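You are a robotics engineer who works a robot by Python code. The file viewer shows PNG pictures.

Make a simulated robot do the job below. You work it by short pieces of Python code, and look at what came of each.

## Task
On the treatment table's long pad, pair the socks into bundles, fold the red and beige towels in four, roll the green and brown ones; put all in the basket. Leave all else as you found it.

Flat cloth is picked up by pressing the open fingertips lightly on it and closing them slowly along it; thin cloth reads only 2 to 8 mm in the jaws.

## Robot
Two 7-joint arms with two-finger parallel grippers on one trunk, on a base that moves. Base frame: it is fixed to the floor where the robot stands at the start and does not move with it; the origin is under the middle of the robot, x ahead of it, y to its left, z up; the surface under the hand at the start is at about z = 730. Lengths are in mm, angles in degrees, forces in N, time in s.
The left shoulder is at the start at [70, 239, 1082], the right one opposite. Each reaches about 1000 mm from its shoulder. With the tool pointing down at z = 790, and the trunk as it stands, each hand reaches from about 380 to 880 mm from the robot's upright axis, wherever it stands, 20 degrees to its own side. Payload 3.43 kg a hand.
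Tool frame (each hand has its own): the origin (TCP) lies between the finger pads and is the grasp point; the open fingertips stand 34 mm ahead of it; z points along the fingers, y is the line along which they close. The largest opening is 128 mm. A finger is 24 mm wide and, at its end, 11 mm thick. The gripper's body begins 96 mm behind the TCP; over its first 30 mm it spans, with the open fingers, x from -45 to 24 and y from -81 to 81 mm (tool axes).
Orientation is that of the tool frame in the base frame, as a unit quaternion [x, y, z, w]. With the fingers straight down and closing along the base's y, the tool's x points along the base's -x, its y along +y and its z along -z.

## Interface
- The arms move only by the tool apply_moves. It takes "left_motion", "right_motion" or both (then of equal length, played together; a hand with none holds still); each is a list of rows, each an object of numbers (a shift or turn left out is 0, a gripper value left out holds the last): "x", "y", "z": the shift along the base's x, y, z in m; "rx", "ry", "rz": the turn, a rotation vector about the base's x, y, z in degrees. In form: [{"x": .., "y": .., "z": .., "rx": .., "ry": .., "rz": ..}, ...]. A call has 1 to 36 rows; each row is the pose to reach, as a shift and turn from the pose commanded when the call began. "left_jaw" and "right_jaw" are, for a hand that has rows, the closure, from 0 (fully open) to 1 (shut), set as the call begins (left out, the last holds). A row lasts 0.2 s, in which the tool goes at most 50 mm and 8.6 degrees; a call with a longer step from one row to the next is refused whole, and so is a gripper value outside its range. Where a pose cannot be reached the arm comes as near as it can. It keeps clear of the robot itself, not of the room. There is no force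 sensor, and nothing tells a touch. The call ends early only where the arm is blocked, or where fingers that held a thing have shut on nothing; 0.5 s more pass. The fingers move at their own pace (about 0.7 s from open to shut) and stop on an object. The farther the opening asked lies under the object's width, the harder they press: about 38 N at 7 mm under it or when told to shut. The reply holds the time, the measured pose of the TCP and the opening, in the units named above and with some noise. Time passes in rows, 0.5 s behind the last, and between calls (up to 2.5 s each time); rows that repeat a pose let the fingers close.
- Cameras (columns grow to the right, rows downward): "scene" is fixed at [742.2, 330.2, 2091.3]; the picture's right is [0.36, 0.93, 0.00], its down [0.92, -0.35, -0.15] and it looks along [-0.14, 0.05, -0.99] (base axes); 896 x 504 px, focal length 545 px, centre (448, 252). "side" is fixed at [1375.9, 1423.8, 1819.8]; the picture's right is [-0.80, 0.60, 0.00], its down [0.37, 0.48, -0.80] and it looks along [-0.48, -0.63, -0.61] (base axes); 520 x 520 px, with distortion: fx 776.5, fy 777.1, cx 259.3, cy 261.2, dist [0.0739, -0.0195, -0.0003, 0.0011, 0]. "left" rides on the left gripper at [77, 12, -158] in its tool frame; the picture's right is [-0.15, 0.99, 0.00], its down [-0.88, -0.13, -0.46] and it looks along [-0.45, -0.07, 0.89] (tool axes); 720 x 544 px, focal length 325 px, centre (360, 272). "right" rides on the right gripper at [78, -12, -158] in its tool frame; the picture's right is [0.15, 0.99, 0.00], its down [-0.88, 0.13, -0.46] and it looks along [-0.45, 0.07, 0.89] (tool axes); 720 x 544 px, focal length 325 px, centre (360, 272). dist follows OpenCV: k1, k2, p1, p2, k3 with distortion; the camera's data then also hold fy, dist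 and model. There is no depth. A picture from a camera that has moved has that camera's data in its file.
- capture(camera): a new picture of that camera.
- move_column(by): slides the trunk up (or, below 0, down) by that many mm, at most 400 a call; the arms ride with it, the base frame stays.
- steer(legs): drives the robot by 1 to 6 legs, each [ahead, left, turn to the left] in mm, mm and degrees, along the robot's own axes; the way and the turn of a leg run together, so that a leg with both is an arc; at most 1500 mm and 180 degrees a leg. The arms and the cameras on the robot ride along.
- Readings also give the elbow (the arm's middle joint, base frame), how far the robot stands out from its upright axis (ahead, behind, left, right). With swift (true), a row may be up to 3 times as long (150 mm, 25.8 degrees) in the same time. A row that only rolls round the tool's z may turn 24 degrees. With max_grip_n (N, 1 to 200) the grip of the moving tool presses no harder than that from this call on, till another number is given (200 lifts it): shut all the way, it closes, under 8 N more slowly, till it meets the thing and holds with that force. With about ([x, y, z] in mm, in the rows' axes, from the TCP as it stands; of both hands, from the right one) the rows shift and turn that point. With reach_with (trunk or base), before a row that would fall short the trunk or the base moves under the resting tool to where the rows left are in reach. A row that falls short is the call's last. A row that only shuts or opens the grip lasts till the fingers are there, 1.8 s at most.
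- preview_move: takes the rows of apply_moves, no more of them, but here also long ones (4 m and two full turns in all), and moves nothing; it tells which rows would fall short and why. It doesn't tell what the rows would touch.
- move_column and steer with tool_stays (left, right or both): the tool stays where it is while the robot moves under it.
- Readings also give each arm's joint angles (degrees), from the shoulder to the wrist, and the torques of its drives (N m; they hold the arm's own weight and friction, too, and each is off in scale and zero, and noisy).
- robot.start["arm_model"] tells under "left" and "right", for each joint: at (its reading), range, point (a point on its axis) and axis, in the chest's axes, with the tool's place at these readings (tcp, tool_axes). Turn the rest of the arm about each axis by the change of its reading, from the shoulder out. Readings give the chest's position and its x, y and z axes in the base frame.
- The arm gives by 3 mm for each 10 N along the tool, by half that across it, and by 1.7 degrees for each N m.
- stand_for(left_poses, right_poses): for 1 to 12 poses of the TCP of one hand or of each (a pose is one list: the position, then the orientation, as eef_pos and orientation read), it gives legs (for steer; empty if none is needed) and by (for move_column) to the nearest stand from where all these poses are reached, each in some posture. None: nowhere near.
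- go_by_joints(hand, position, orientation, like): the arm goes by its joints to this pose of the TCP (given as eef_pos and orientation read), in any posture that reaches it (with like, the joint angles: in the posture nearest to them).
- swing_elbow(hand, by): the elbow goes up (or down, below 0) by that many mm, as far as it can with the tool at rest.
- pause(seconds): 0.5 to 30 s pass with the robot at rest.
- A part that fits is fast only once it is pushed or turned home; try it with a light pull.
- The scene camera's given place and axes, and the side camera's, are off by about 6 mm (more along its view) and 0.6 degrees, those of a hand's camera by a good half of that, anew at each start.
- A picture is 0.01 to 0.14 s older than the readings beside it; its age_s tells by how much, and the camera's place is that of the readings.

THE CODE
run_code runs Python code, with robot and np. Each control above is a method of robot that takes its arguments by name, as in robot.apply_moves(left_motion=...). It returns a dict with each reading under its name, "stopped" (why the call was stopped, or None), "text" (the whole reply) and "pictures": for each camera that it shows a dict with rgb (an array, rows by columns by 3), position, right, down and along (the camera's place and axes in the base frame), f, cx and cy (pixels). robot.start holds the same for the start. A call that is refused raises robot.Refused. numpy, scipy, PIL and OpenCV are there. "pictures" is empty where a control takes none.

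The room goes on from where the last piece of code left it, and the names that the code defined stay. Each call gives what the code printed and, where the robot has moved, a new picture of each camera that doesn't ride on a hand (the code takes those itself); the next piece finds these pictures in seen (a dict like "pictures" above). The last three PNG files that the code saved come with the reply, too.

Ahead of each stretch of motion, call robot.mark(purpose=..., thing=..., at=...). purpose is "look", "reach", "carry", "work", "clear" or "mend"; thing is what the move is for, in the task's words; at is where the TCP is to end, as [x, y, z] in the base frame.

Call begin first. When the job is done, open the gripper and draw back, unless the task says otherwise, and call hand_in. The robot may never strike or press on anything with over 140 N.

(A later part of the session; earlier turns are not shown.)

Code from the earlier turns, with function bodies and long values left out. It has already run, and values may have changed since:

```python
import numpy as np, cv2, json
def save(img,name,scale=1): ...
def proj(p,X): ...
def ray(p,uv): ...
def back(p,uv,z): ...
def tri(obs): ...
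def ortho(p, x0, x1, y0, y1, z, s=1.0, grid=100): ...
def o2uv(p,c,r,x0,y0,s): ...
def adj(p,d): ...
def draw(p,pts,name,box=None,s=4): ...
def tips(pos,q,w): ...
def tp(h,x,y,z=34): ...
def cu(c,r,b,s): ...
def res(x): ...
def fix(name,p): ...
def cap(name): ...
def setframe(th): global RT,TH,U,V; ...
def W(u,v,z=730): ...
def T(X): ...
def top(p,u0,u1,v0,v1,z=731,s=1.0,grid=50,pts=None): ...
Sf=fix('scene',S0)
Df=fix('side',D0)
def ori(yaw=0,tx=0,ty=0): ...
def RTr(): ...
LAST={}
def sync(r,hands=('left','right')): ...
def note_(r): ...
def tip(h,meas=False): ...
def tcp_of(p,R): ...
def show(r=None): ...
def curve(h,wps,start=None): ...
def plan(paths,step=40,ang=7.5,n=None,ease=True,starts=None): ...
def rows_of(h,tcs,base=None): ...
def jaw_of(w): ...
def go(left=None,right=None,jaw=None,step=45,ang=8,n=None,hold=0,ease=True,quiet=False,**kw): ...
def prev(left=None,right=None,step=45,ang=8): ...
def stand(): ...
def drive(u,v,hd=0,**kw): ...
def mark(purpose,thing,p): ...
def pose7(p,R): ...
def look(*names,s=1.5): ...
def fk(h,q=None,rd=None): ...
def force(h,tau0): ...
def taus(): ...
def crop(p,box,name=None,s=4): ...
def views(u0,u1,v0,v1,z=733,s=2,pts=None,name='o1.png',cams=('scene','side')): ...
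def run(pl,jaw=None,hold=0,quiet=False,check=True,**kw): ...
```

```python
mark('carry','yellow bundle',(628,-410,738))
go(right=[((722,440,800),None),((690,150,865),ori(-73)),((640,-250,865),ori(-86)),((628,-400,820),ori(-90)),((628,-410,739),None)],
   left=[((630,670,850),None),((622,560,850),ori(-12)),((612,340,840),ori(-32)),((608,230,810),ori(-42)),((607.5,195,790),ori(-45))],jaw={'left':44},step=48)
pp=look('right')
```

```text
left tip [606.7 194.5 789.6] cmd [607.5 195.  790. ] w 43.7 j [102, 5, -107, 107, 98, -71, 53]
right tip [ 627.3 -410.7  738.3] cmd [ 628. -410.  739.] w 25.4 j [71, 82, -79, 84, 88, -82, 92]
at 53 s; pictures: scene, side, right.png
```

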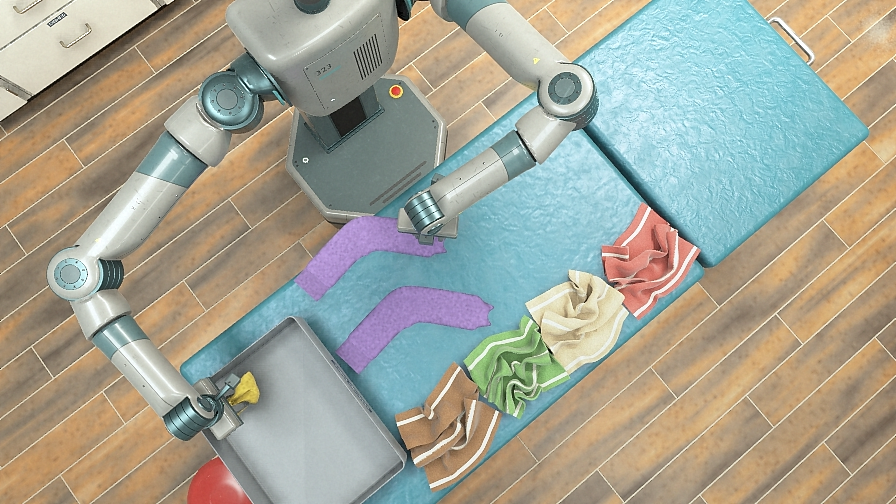

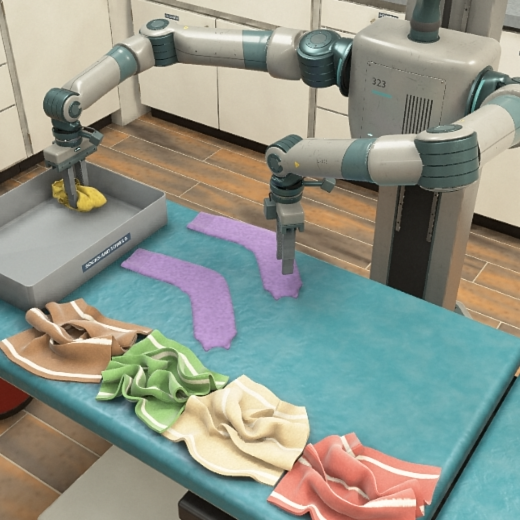

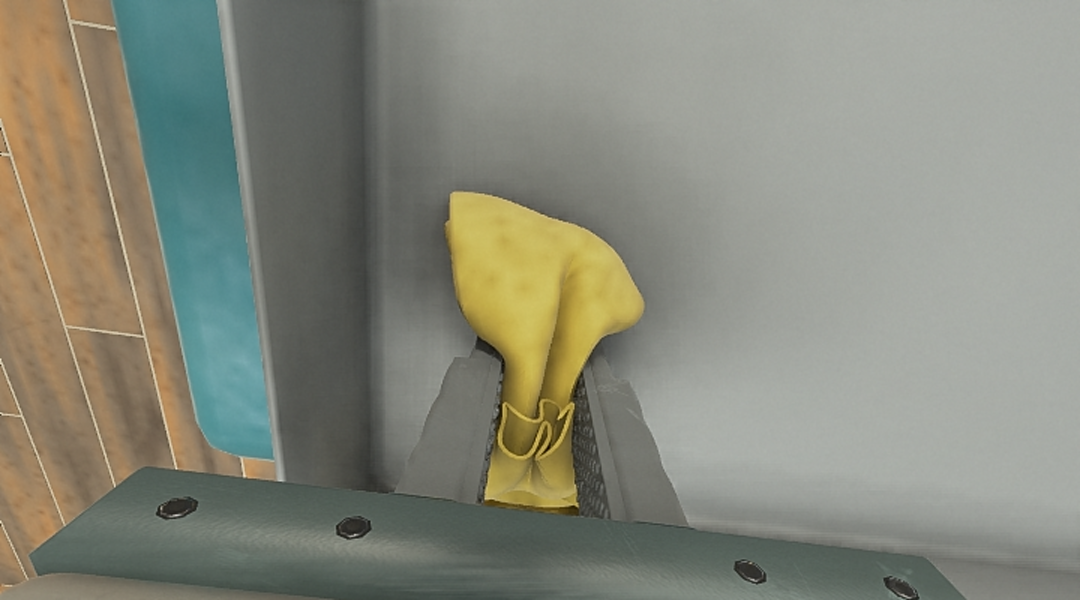

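```python
mark('clear','yellow bundle',(628,-410,830))
go(right=[((628,-410,739),None)],n=1,jaw={'right':84},quiet=True)
go(right=[((628,-408,800),None),((620,-385,845),ori(-82))],quiet=True)
save(cap('right')['rgb'][:400],'r2.png',1.5)
mark('reach','near purple sock',(507,-88,731))
eC=np.array([0.19,-0.98,0]); eT=np.array([0.70,0.71,0])
pc=np.array([507,-88,729.]); pt=np.array([607.5,189,729.])
t0=taus()
go(right=[((560,-230,855),ori(-35)),((510,-98,795),ori(6)),((507,-88,745),ori(11))],left=[((607.5,193,780),None),((607.5,190,762),None),((607.5,189,745),None)],jaw={'right':44},quiet=True)
t0=taus()
go(right=[(pc,None)],left=[(pt,None)],n=2)
for h in t0: print(h,force(h,t0[h])[0])
pp=look('left','right')
```

```text
left tip [607.1 189.  732.1] cmd [607.5 189.  729. ] w 43.7 j [98, 3, -111, 105, 92, -68, 54]
right tip [505.9 -87.6 732.2] cmd [507. -88. 729.] w 43.7 j [72, 76, -85, 140, 77, -85, 54]
left [-0.9  2.4 10.9]
right [ 1.2 -2.5  8.8]
at 60 s; pictures: scene, side, r2.png, left.png, right.png
```

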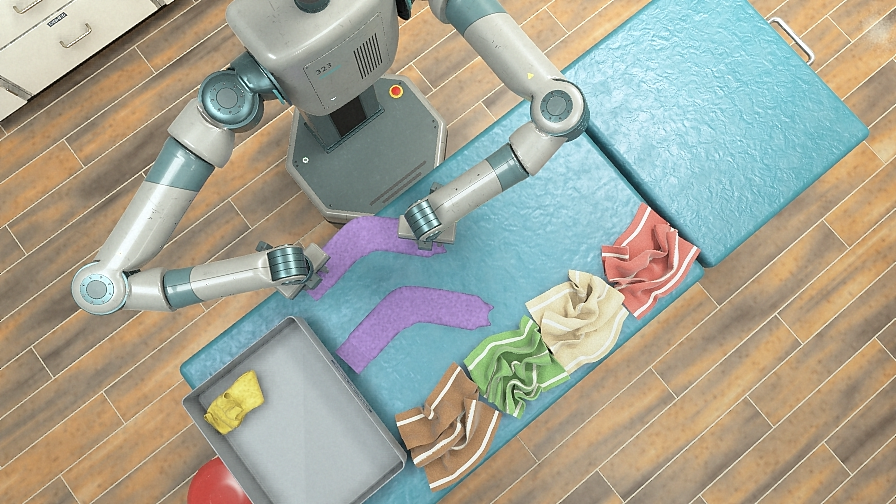

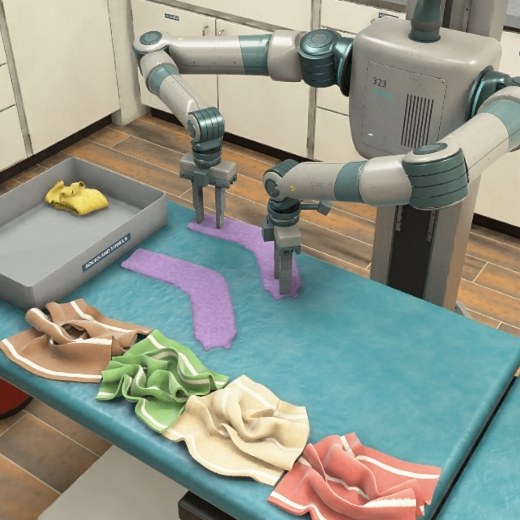

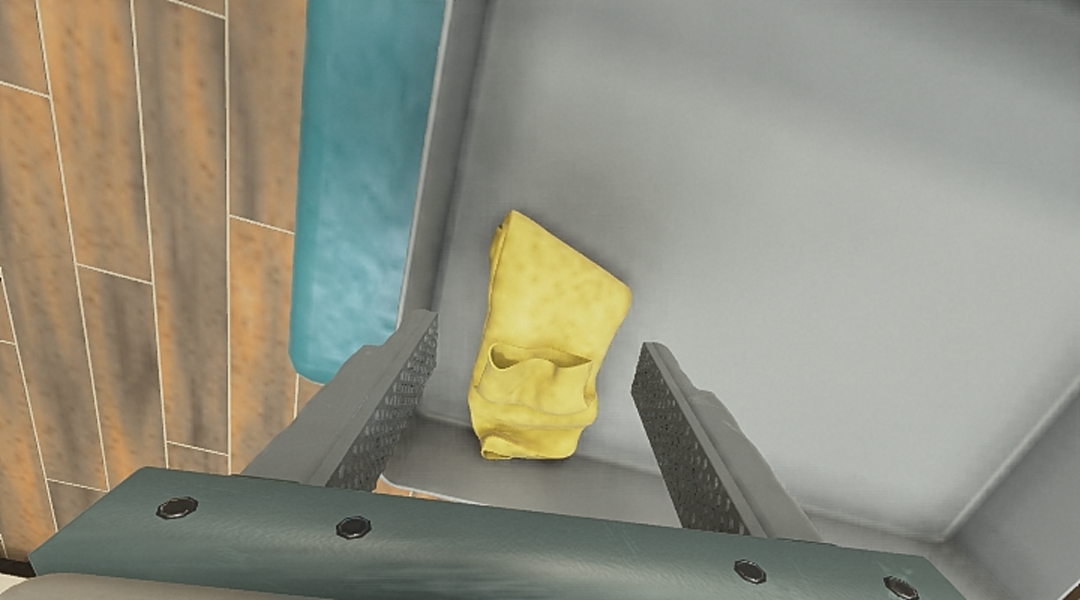

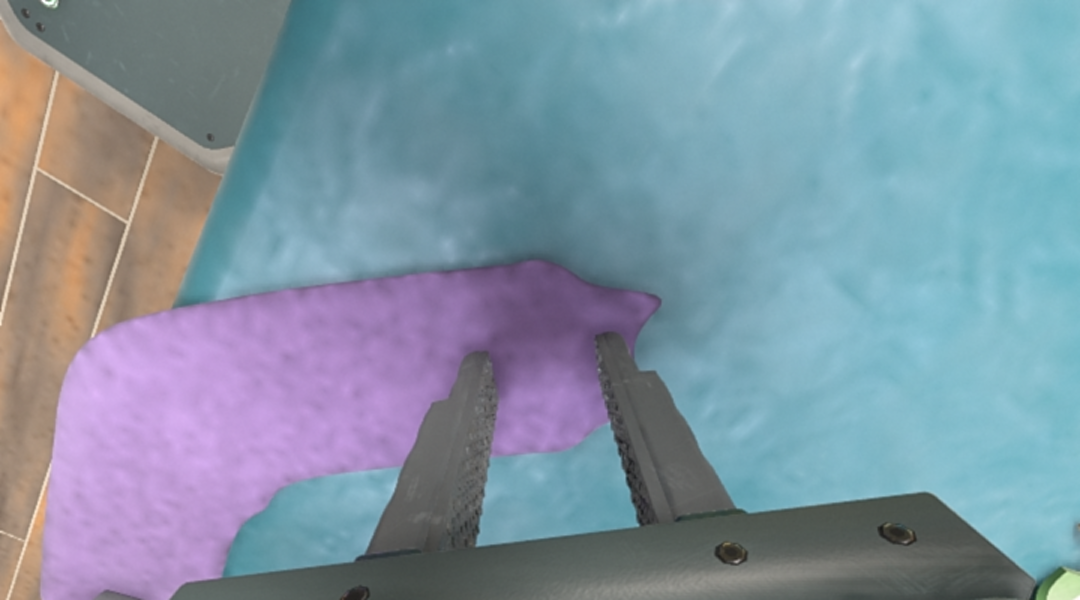

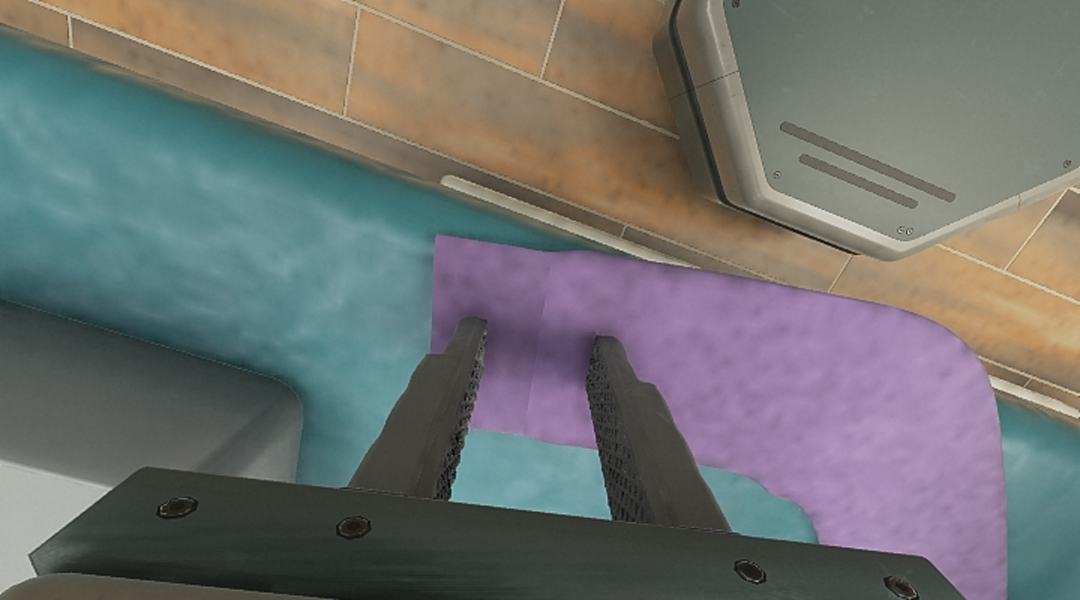

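```python
go(right=[(pc-16*eC,None)],left=[(pt-16*eT,None)],n=1,hold=2,jaw={'left':0,'right':0},max_grip_n=25)
assert min(LAST['left_gripper_width'],LAST['right_gripper_width'])>2.5
mark('carry','near purple sock onto its mate',(710,-95,737))
go(right=[((524,-73,780),None),((612,-84,805),None),((691,-93,775),None),((710,-95,737),None)],
   left=[((617,174,780),None),((708,161,805),None),((789,149,775),None),((808,147,737),None)],step=32)
mark('clear','purple sock',(713,-112,741))
go(right=[(np.array([710,-95,741.])+17*eC,None)],left=[(np.array([808,147,741.])+17*eT,None)],n=1,jaw={'left':56,'right':56})
pp=look('left','right')
crop(cap('side'),(80,180,320,380),'d.png',5);
```

```text
left tip [596.  177.2 732.1] cmd [596.3 177.6 729. ] w 8.6 j [97, 2, -111, 105, 92, -68, 56]
right tip [503.6 -71.5 732.2] cmd [504.  -72.3 729. ] w 14.4 j [71, 74, -85, 141, 76, -86, 57]
left tip [807.3 146.9 736.9] cmd [808. 147. 737.] w 3.5 j [91, -8, -106, 55, 101, -77, 16]
right tip [709.8 -94.5 737.4] cmd [710. -95. 737.] w 3.9 j [76, 58, -81, 104, 82, -88, 35]
left tip [819.5 159.5 740.2] cmd [819.9 159.1 741. ] w 56.2 j [91, -7, -106, 53, 101, -78, 14]
right tip [ 713.1 -111.3  741.2] cmd [ 713.2 -111.7  741. ] w 55.4 j [76, 59, -81, 103, 82, -89, 33]
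at 65 s; pictures: scene, side, left.png, right.png, d.png
```

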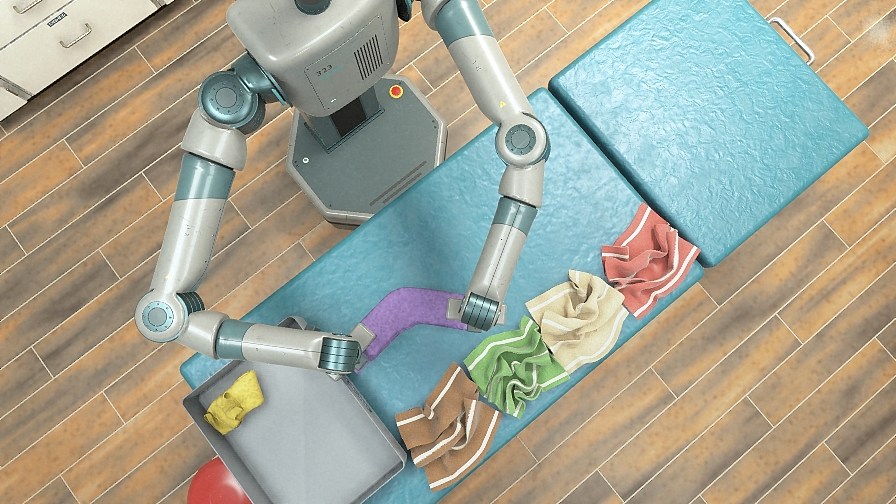

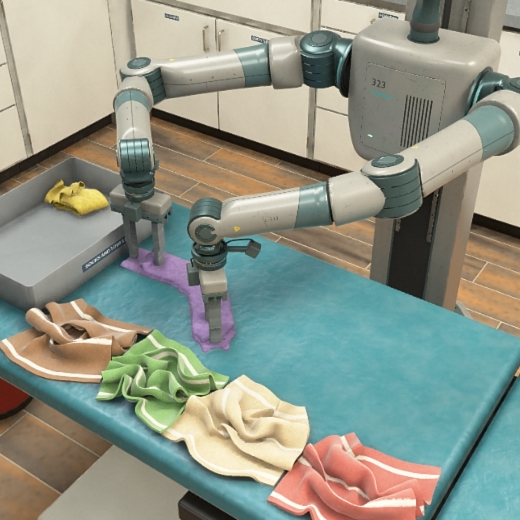

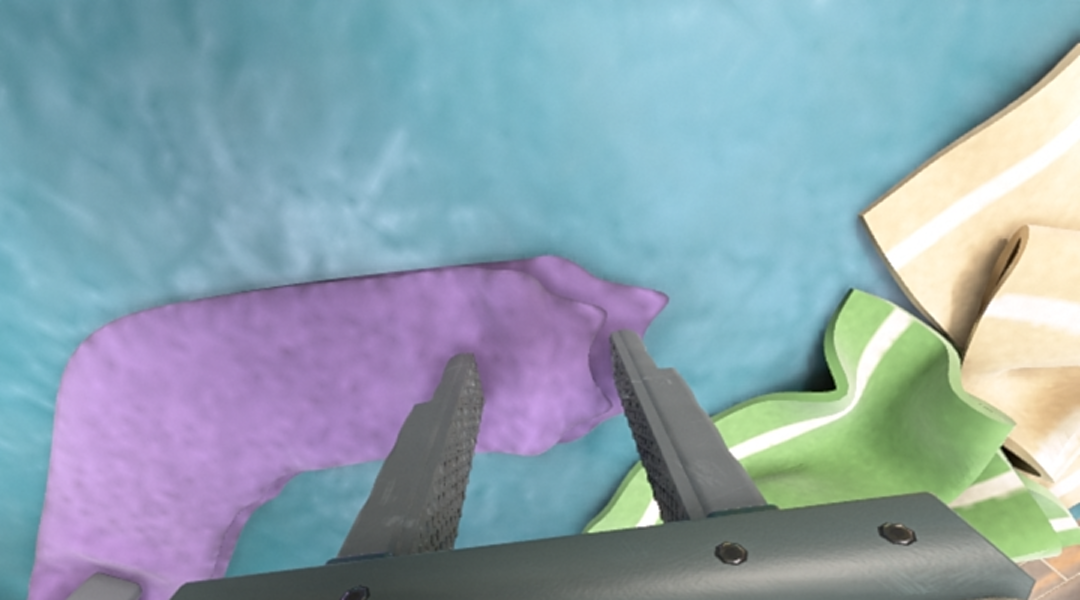

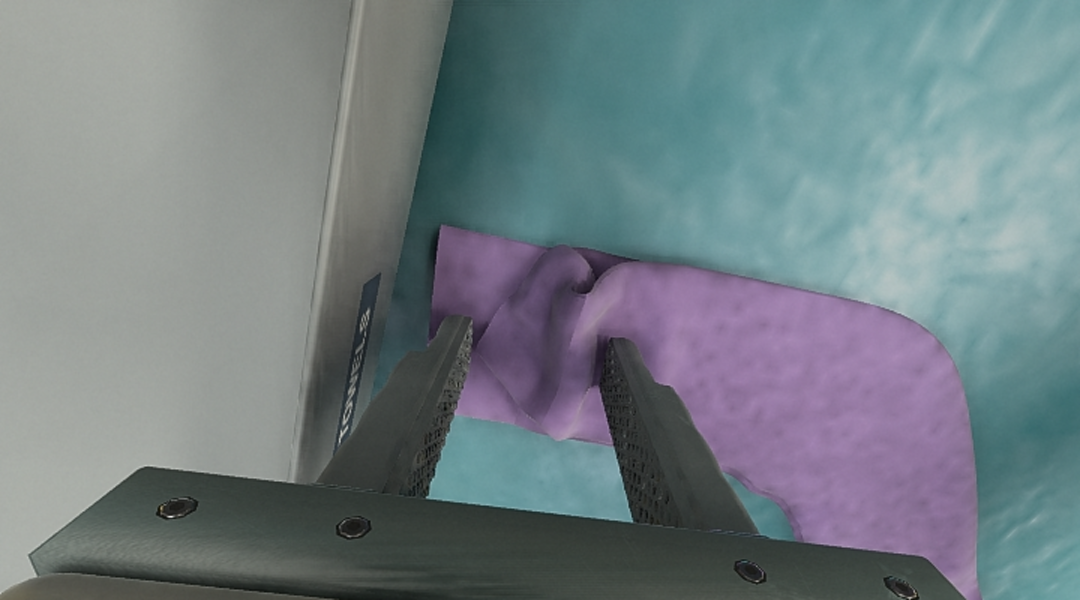

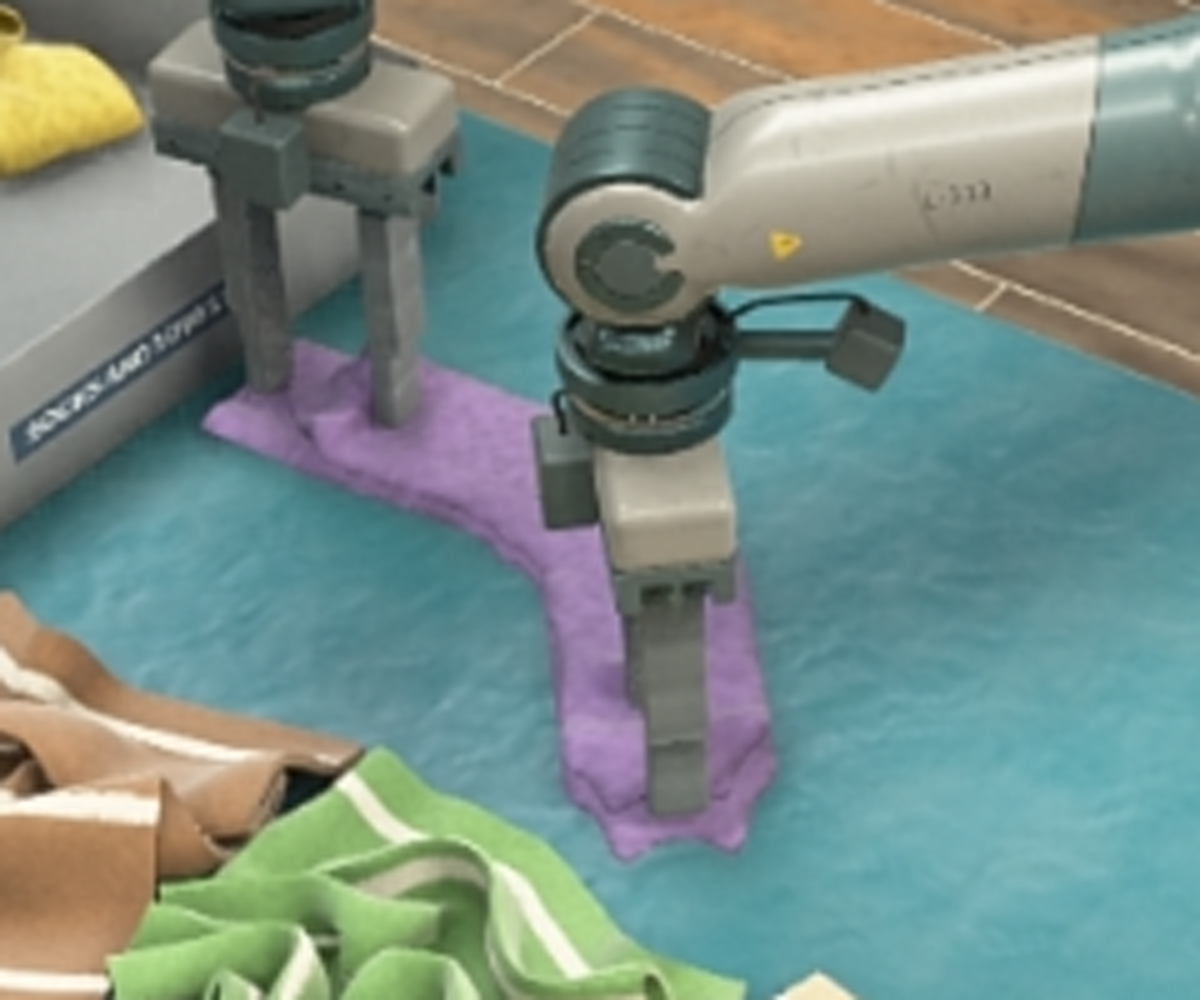

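```python
mark('reach','both purple socks',(713,-111,731))
pc=np.array([713,-111,730.3]); pt=np.array([818.5,157.7,730.3])
t0=taus()
go(right=[(pc,ori(11,3))],left=[(pt,ori(-45,-3))],n=1)
for h in t0: print(h,force(h,t0[h])[0])
go(right=[(pc-14*eC,None)],left=[(pt-14*eT,None)],n=1,hold=4,jaw={'left':0,'right':0},max_grip_n=35)
pp=look('left','right')
views(600,900,-200,250,734,2.2)
Rw=[((709,-91,745),ori(11,12)),((709,-87,760),ori(11,24)),((709,-85,768),ori(11,30)),((709,-85,768),ori(11,30))]
Lw=[((799,135,775),ori(-42,-3)),((768,95,803),ori(-40,6)),((738,55,785),ori(-38,12)),((720,30,749),ori(-37,15))]
prev(left=Lw,right=Rw,step=25,ang=7)
```

```text
left tip [818.2 158.2 733.3] cmd [818.5 157.7 730.3] w 56.2 j [90, -7, -105, 52, 102, -77, 12]
right tip [ 712.5 -111.   733.8] cmd [ 713.  -111.   730.3] w 55.4 j [75, 60, -80, 101, 84, -86, 30]
left [1. 1. 8.]
right [ 0.6 -1.6  7.8]
left tip [808.9 147.2 733.4] cmd [808.7 147.8 730.3] w 6.2 j [90, -8, -106, 53, 103, -76, 13]
right tip [710.6 -96.  734.2] cmd [710.3 -97.3 730.3] w 8.2 j [75, 59, -80, 102, 84, -86, 32]
11 rows; left hand would fall short: row 10, 11 (row 10: joint 2 at its end (1 is at the shoulder); short by 14.0 mm and 1.0 degrees; no clear posture reaches the last pose from here; it does with the base 100.0 mm ahead and 0.0 to the left; it does with the tool turned by [-14.0, 5.0, 0.0] degrees about the base axes; with reach_with the robot looks for a place from which the rows are in reach)
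at 68 s; pictures: scene, side, left.png, right.png, o1.png
```

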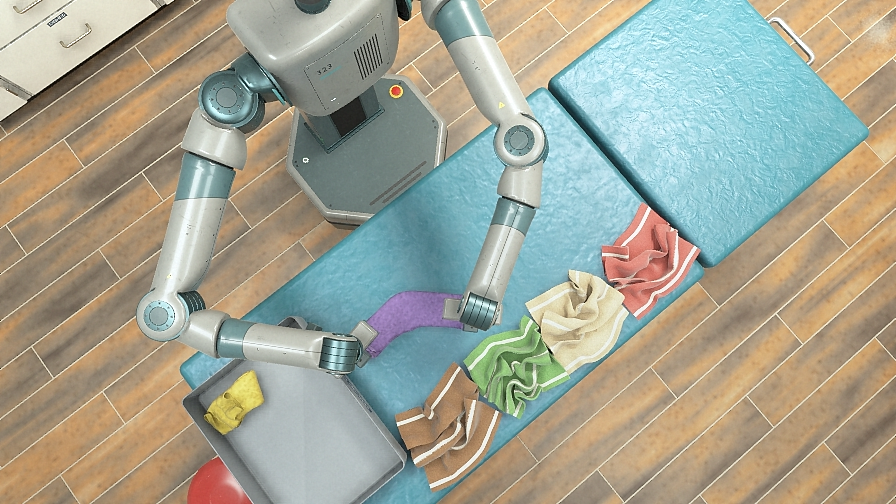

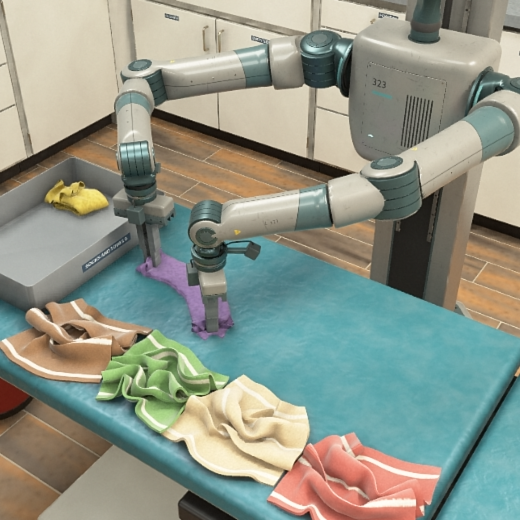

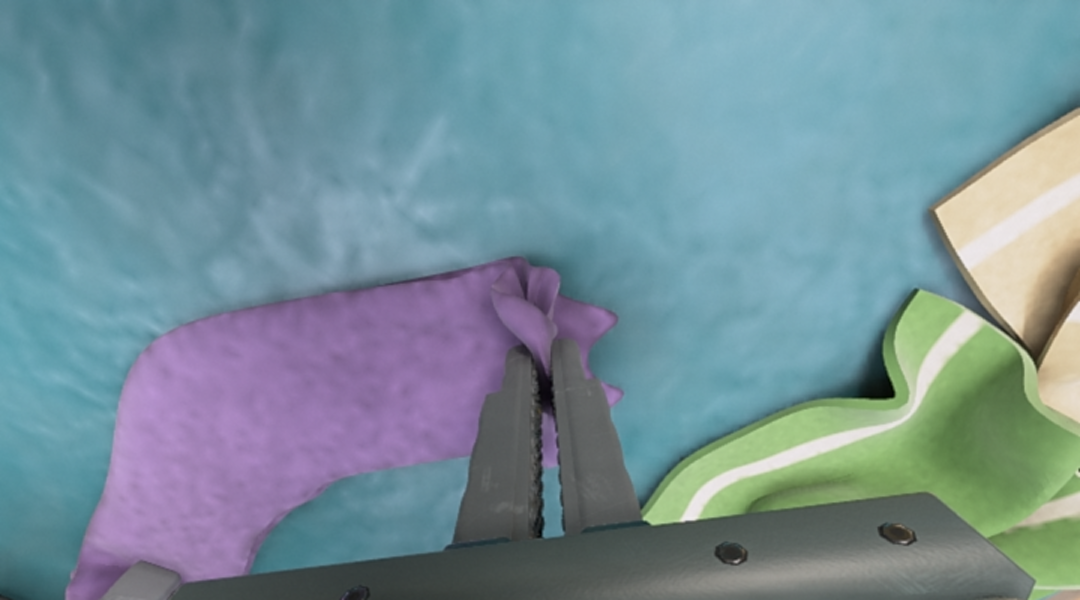

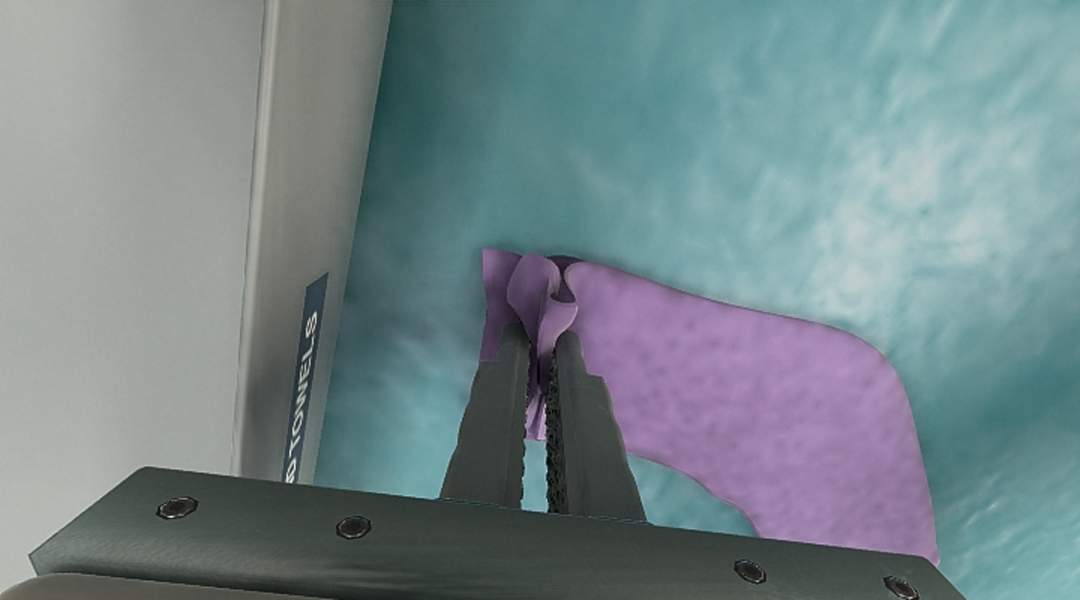

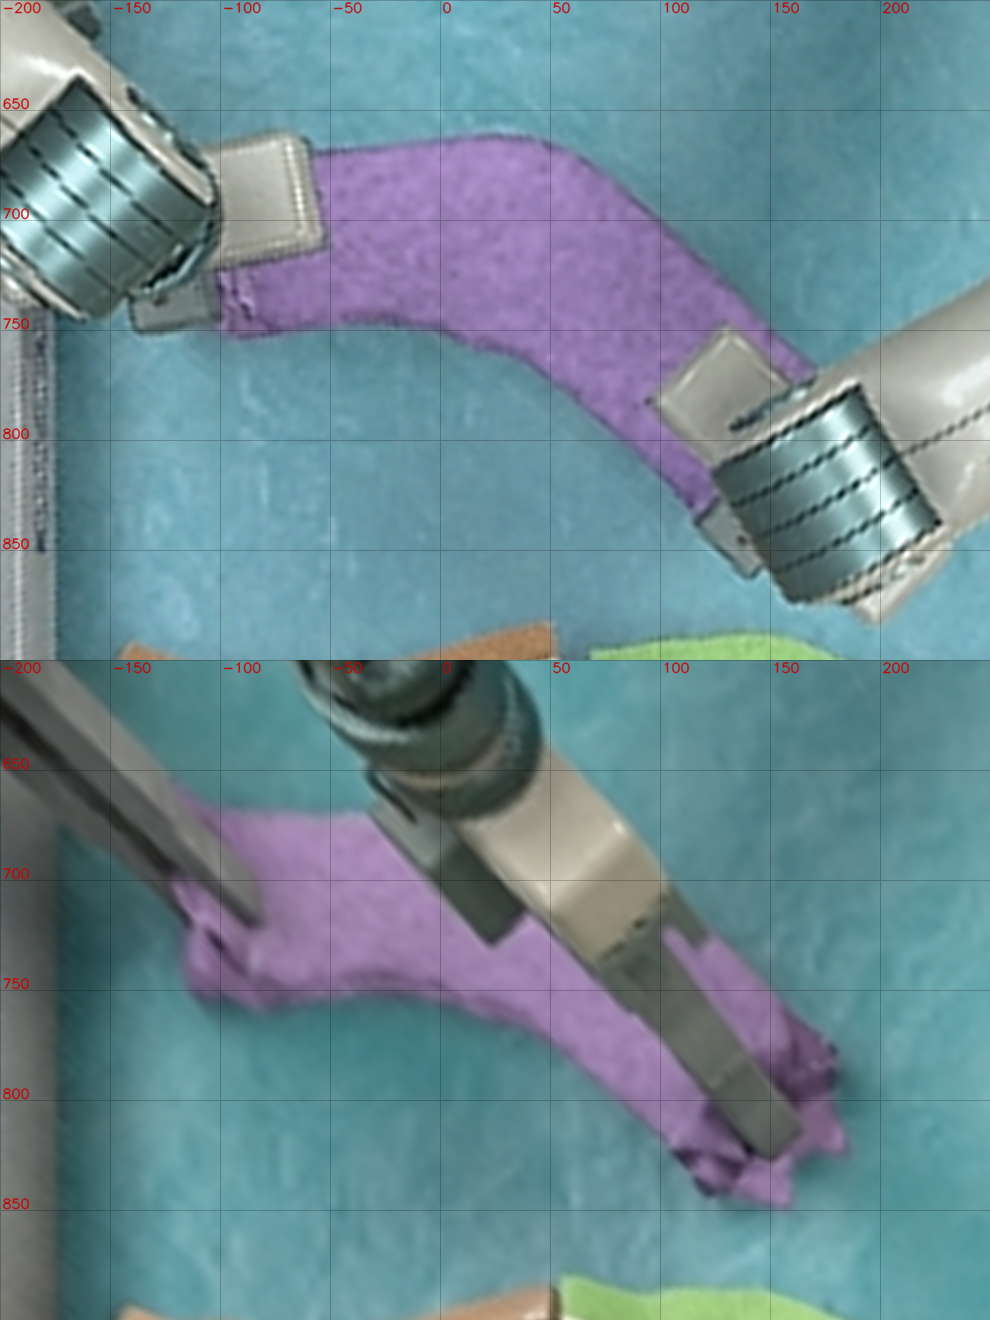

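```python
Rw=[((710,-52,742),ori(11,10)),((709,-48,742),ori(11,20)),((709,-47,742),ori(11,28)),((709,-47,742),ori(11,33)),((709,-47,742),ori(11,35))]
Lw=[((808,190,742),ori(-45,-3)),((799,180,778),ori(-42,-3)),((766,142,803),ori(-40,6)),((737,110,782),ori(-38,14)),((720,90,749),ori(-37,18))]
mark('work','purple socks: fold toes to heel',(720,90,749))
go(left=Lw,right=Rw,step=25,ang=7)
mark('clear','purple socks',(730,380,850))
go(left=[((720,90,749),None)],n=1,jaw={'left':30},quiet=True)
go(left=[((714,82,792),ori(-35,13)),((718,170,838),ori(-18,0)),((730,380,850),ori(0,0))])
views(600,900,-200,250,734,2.2)
```

```text
left tip [719.   89.4 748.4] cmd [720.  90. 749.] w 5.9 j [97, -20, -114, 66, 95, -82, 47]
right tip [708.5 -46.9 742.3] cmd [709. -47. 742.] w 7.8 j [66, 60, -71, 90, 112, -78, 12]
left tip [728.8 379.9 849.8] cmd [730. 380. 850.] w 30.0 j [106, 27, -106, 100, 102, -79, 69]
right tip [708.6 -47.1 742. ] cmd [709. -47. 742.] w 7.8 j [65, 60, -71, 89, 112, -78, 12]
at 75 s; pictures: scene, side, o1.png
```

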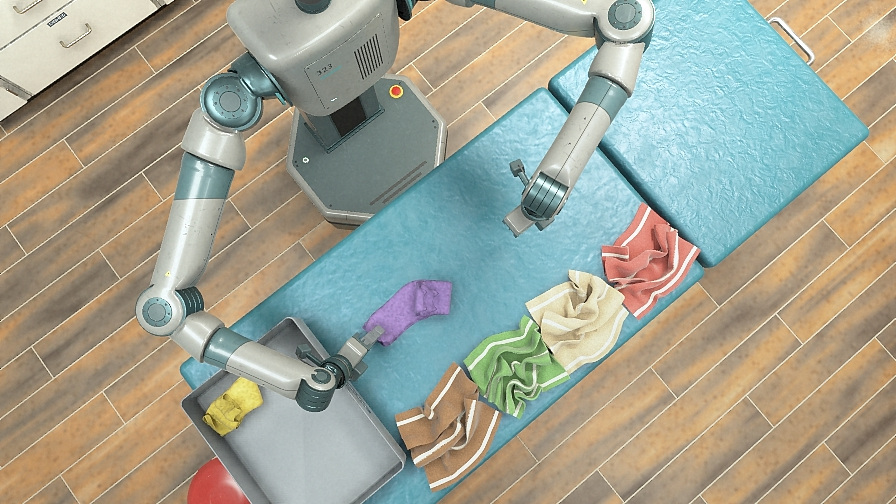

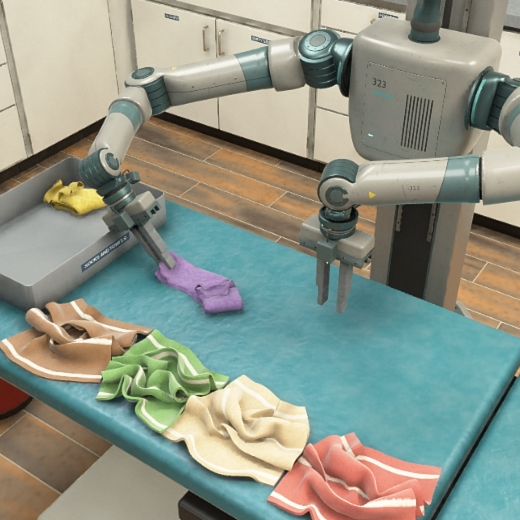

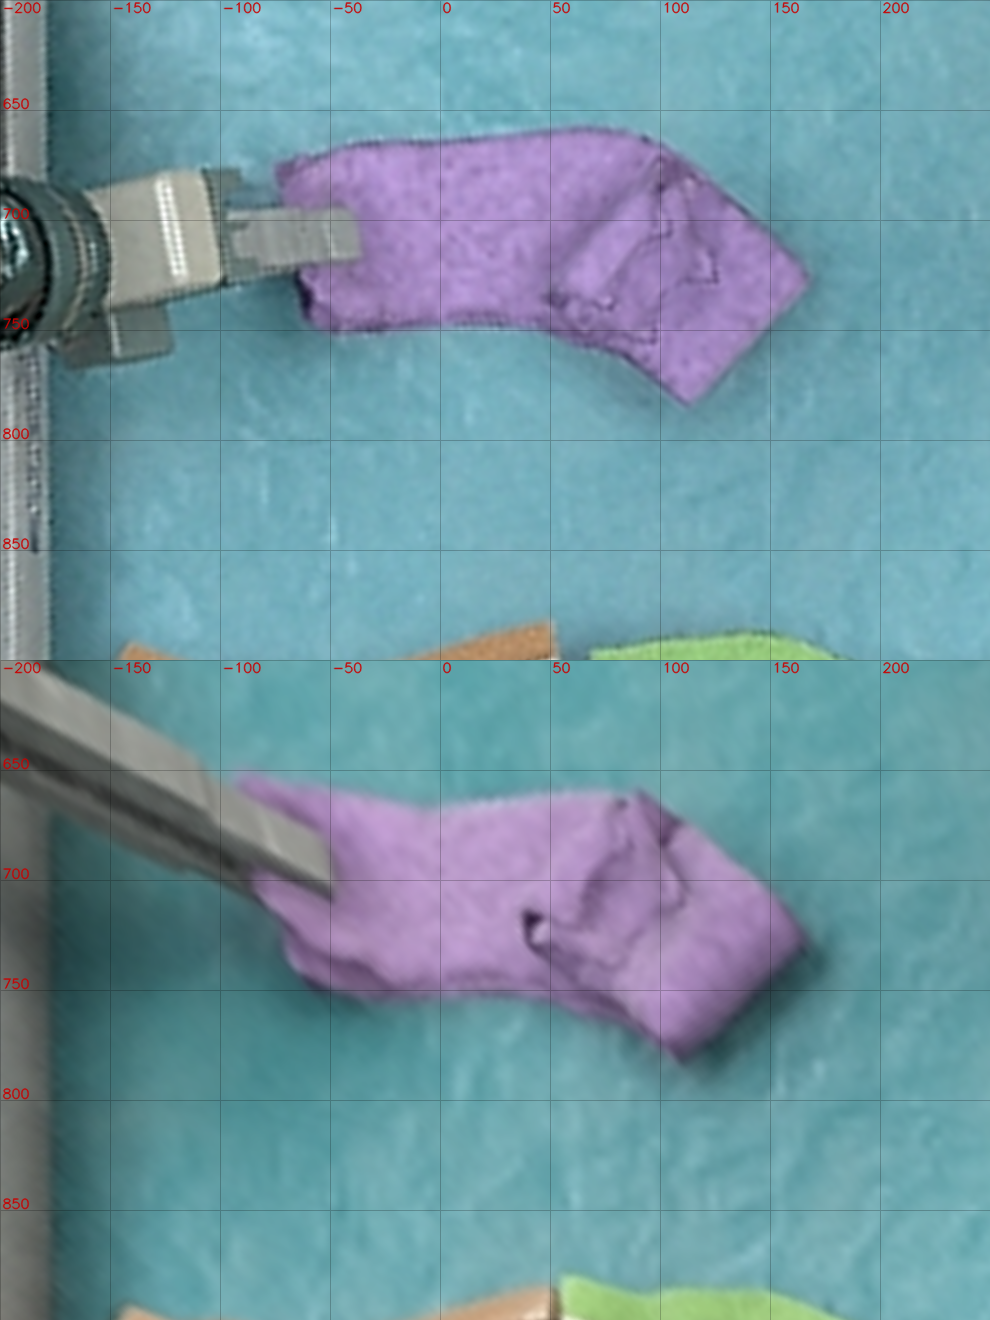

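```python
mark('work','purple socks: fold legs over',(738,120,763))
go(right=[((707,-28,792),ori(8,25)),((706,37,826),ori(-8,5)),((721,90,803),ori(-25,-12)),((738,120,763),ori(-33,-22))],step=25,ang=7)
mark('reach','purple bundle',(720,100,732))
go(right=[((740,123,761),None)],n=1,jaw={'right':30},quiet=True)
go(right=[((749,135,800),ori(-33,-18)),((735,118,822),ori(10,-4))],quiet=True)
go(right=[((721,100,805),ori(66,0))],jaw={'right':118})
pp=look('right')
save(np.hstack([top(pp['right'],620,820,0,220,742,3),top(cap('side'),620,820,0,220,742,3)]),'o1.png')
```

```text
left tip [729.1 380.5 849.6] cmd [730. 380. 850.] w 30.0 j [106, 27, -107, 100, 103, -78, 69]
right tip [737.4 121.2 763.5] cmd [738. 120. 763.] w 7.4 j [90, 19, -100, 83, 93, -101, 97]
left tip [729.3 380.3 849.8] cmd [730. 380. 850.] w 30.0 j [106, 27, -107, 100, 103, -79, 69]
right tip [720.4  99.5 804.4] cmd [721. 100. 805.] w 118.6 j [91, 37, -92, 105, 90, -89, 2]
at 85 s; pictures: scene, side, right.png, o1.png
```

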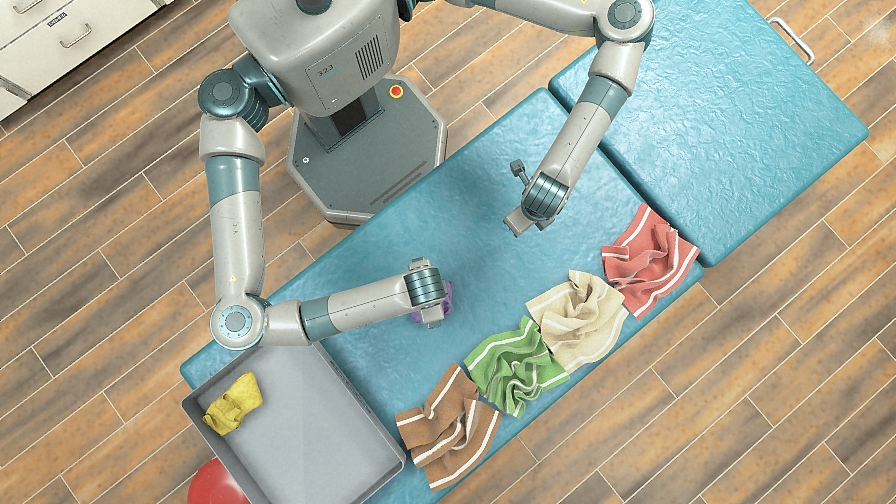

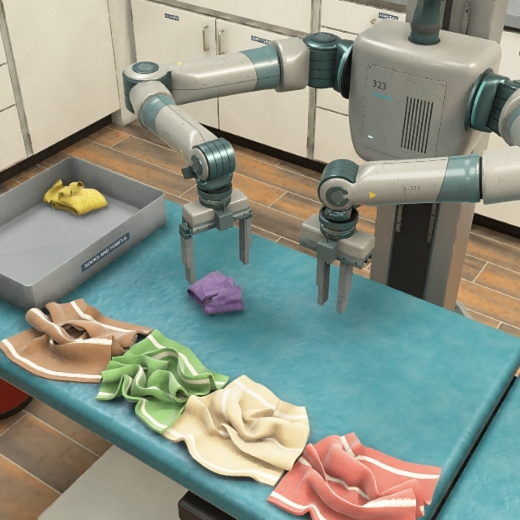

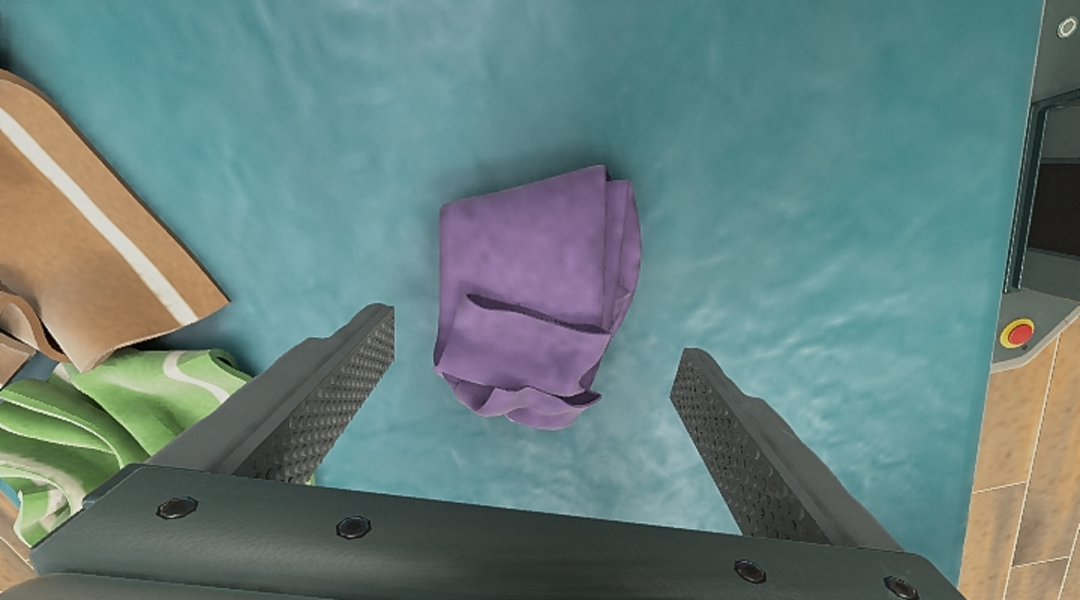

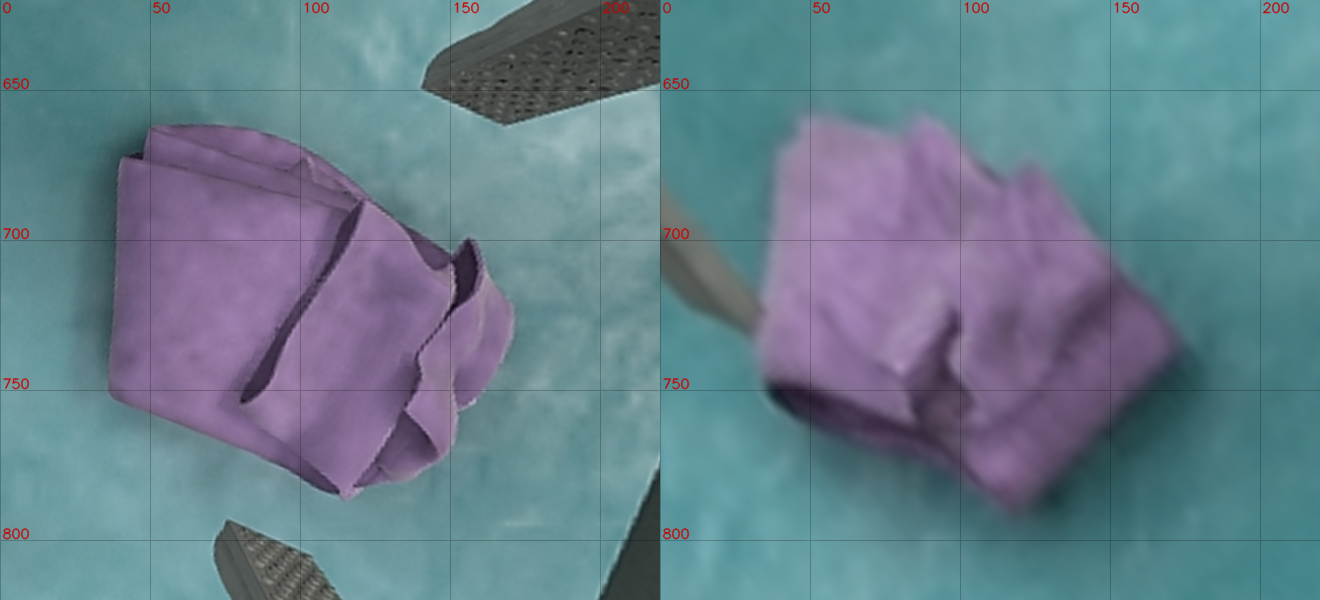

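```python
S1=cap('scene'); D1=cap('side')
a=top(Sf,480,1060,-560,-120,815,1.5); b=top(S1,480,1060,-560,-120,815,1.5)
save(np.hstack([a,b]),'o1.png')
a=crop(Df,(0,140,200,330),s=4); b=crop(D1,(0,140,200,330),s=4); save(np.hstack([a,b]),'o2.png')
```

```text
at 85 s; pictures: o1.png, o2.png
```

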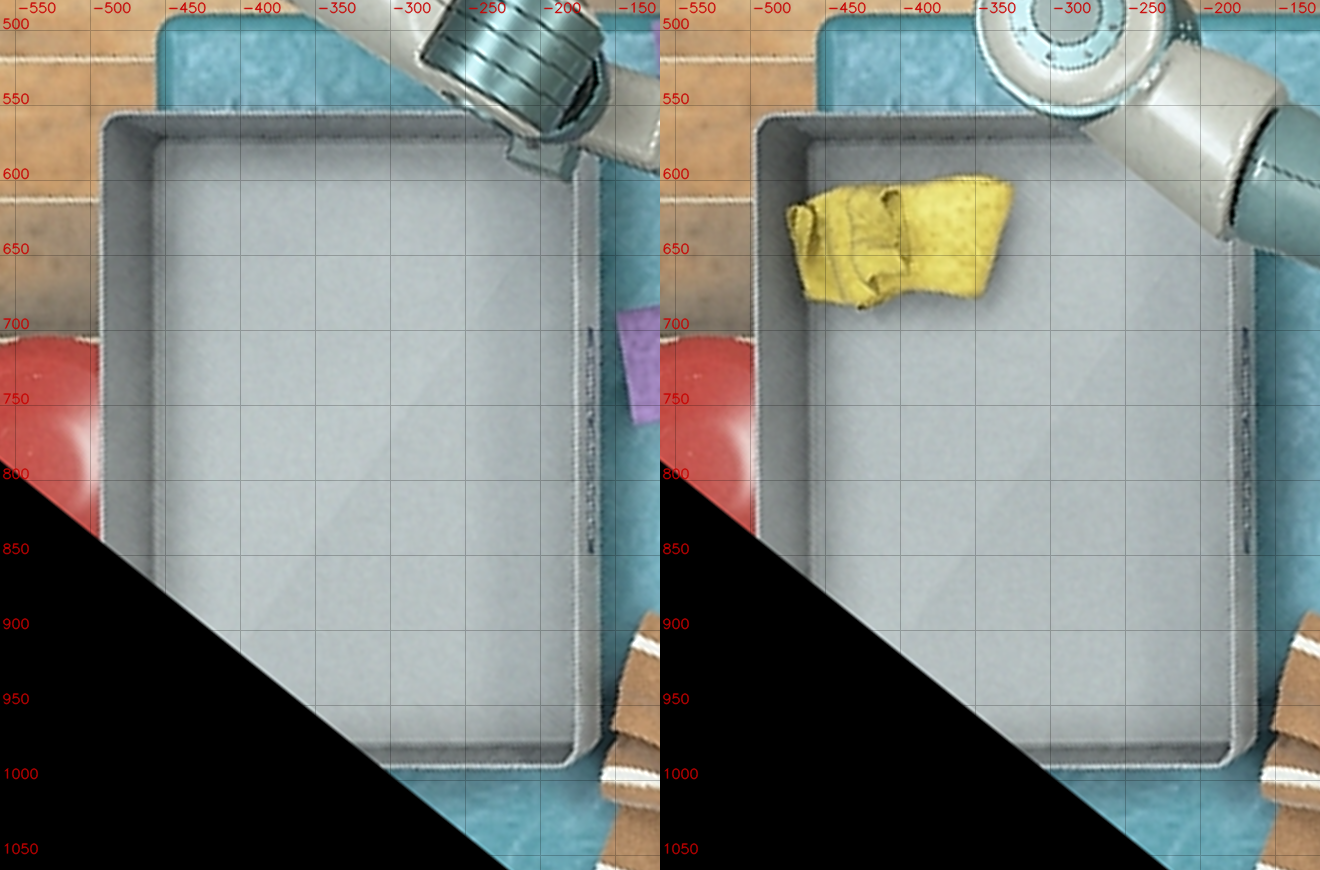

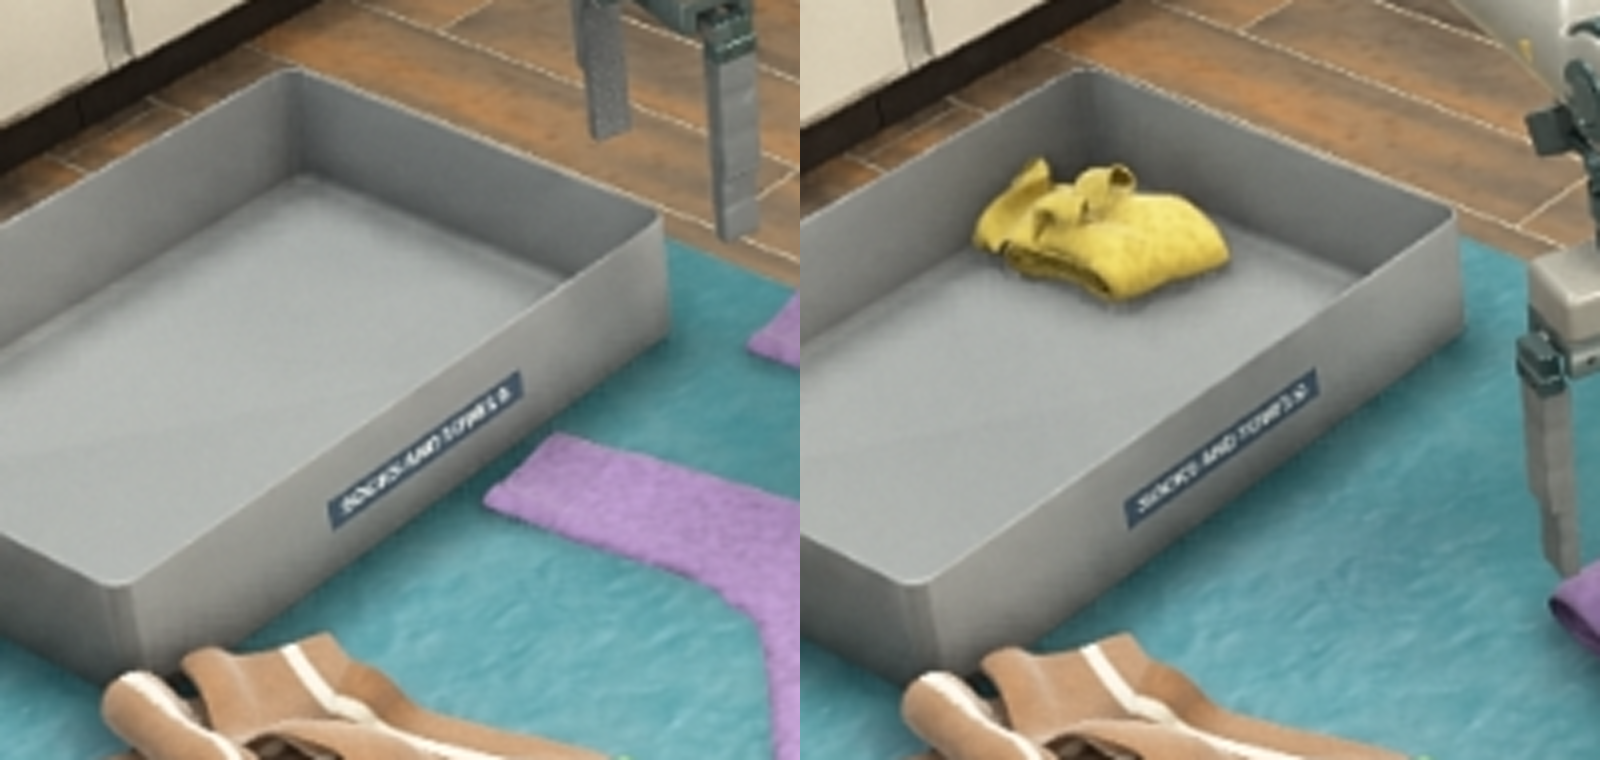

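```python
def gpts(w):
    P_=[]
    for s in(-1,1):
        for z in np.linspace(34,-96,14):
            th=11 if z>5 else 18
            for x in(-12,12):
                for y in(w/2,w/2+th): P_.append((x,s*y,z))
    Y=max(72,w/2+17)
    for z in(-96,-125,-150):
        for y in np.linspace(-Y,Y,11):
            for x in(-24,24): P_.append((x,y,z))
        for y in(-20,20): P_.append((-45,y,z))
    for z in(-170,-200,-236,-270):
        for a in np.arange(0,6.28,0.5): P_.append((50*np.cos(a),50*np.sin(a),z))
    for x in(60,98):
        for y in(-32,32):
            for z in(-145,-190): P_.append((x,y,z))
    return np.array(P_,float)
BK=dict(u0=555,u1=993,v0=-497,v1=-176,z=818)
def clear_basket(tcs,w):
    G=gpts(w); best=1e9; low=1e9
    for p,R in tcs:
        Q=(p+R.apply(G))@RT
        du=np.maximum(BK['u0']-Q[:,0],Q[:,0]-BK['u1']); dv=np.maximum(BK['v0']-Q[:,1],Q[:,1]-BK['v1'])
        inside=(du<0)&(dv<0); d2=np.where(inside,-np.maximum(du,dv),np.hypot(np.maximum(du,0),np.maximum(dv,0)))
        best=min(best,np.hypot(d2,np.maximum(Q[:,2]-BK['z'],0)).min())
        on=(Q[:,0]>455)&(Q[:,0]<1120)&(G[:,2]<0)
        if on.any(): low=min(low,Q[on,2].min()-730)
    return best,low
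def go(left=None,right=None,jaw=None,step=45,ang=8,n=None,hold=0,ease=True,quiet=False,minb=12,minz=3,**kw):
    paths={h:w for h,w in(('left',left),('right',right)) if w is not None}
    pl=plan(paths,step,ang,n,ease)
    for h in pl:
        w=max(LAST[h+'_gripper_width'],(jaw or {}).get(h,0)); b,lo=clear_basket(pl[h],w)
        if b<minb or lo<minz: raise RuntimeError('not moved: %s clearance basket %.0f table %.0f'%(h,b,lo))
    return run(pl,jaw,hold,quiet,**kw)
mark('reach','purple bundle',(721,97,732))
go(right=[((721,97,732),ori(66))],step=35)
go(right=[((721,97,732),None)],n=1,hold=3,jaw={'right':0},max_grip_n=6)
assert LAST['right_gripper_width']>10
mark('carry','purple bundle',(625,-265,738))
go(right=[((718,85,800),None),((680,-70,865),ori(75)),((633,-235,862),ori(87)),((625,-265,805),ori(90)),((625,-265,738),None)],step=48)
pp=look('right')
```

```text
left tip [729.1 380.4 849.8] cmd [730. 380. 850.] w 30.0 j [106, 27, -107, 100, 103, -78, 69]
right tip [719.7  96.7 731.7] cmd [721.  97. 732.] w 118.6 j [85, 37, -95, 104, 84, -84, 2]
left tip [729.2 380.5 849.8] cmd [730. 380. 850.] w 30.0 j [106, 27, -107, 100, 103, -78, 69]
right tip [720.6  97.1 732.5] cmd [721.  97. 732.] w 32.0 j [85, 37, -94, 104, 84, -84, 2]
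left tip [729.2 379.9 850.2] cmd [730. 380. 850.] w 30.0 j [106, 27, -107, 100, 103, -78, 69]
right tip [ 624.6 -265.7  738.9] cmd [ 625. -265.  738.] w 24.6 j [87, 80, -97, 106, 86, -80, -63]
at 97 s; pictures: scene, side, right.png
```

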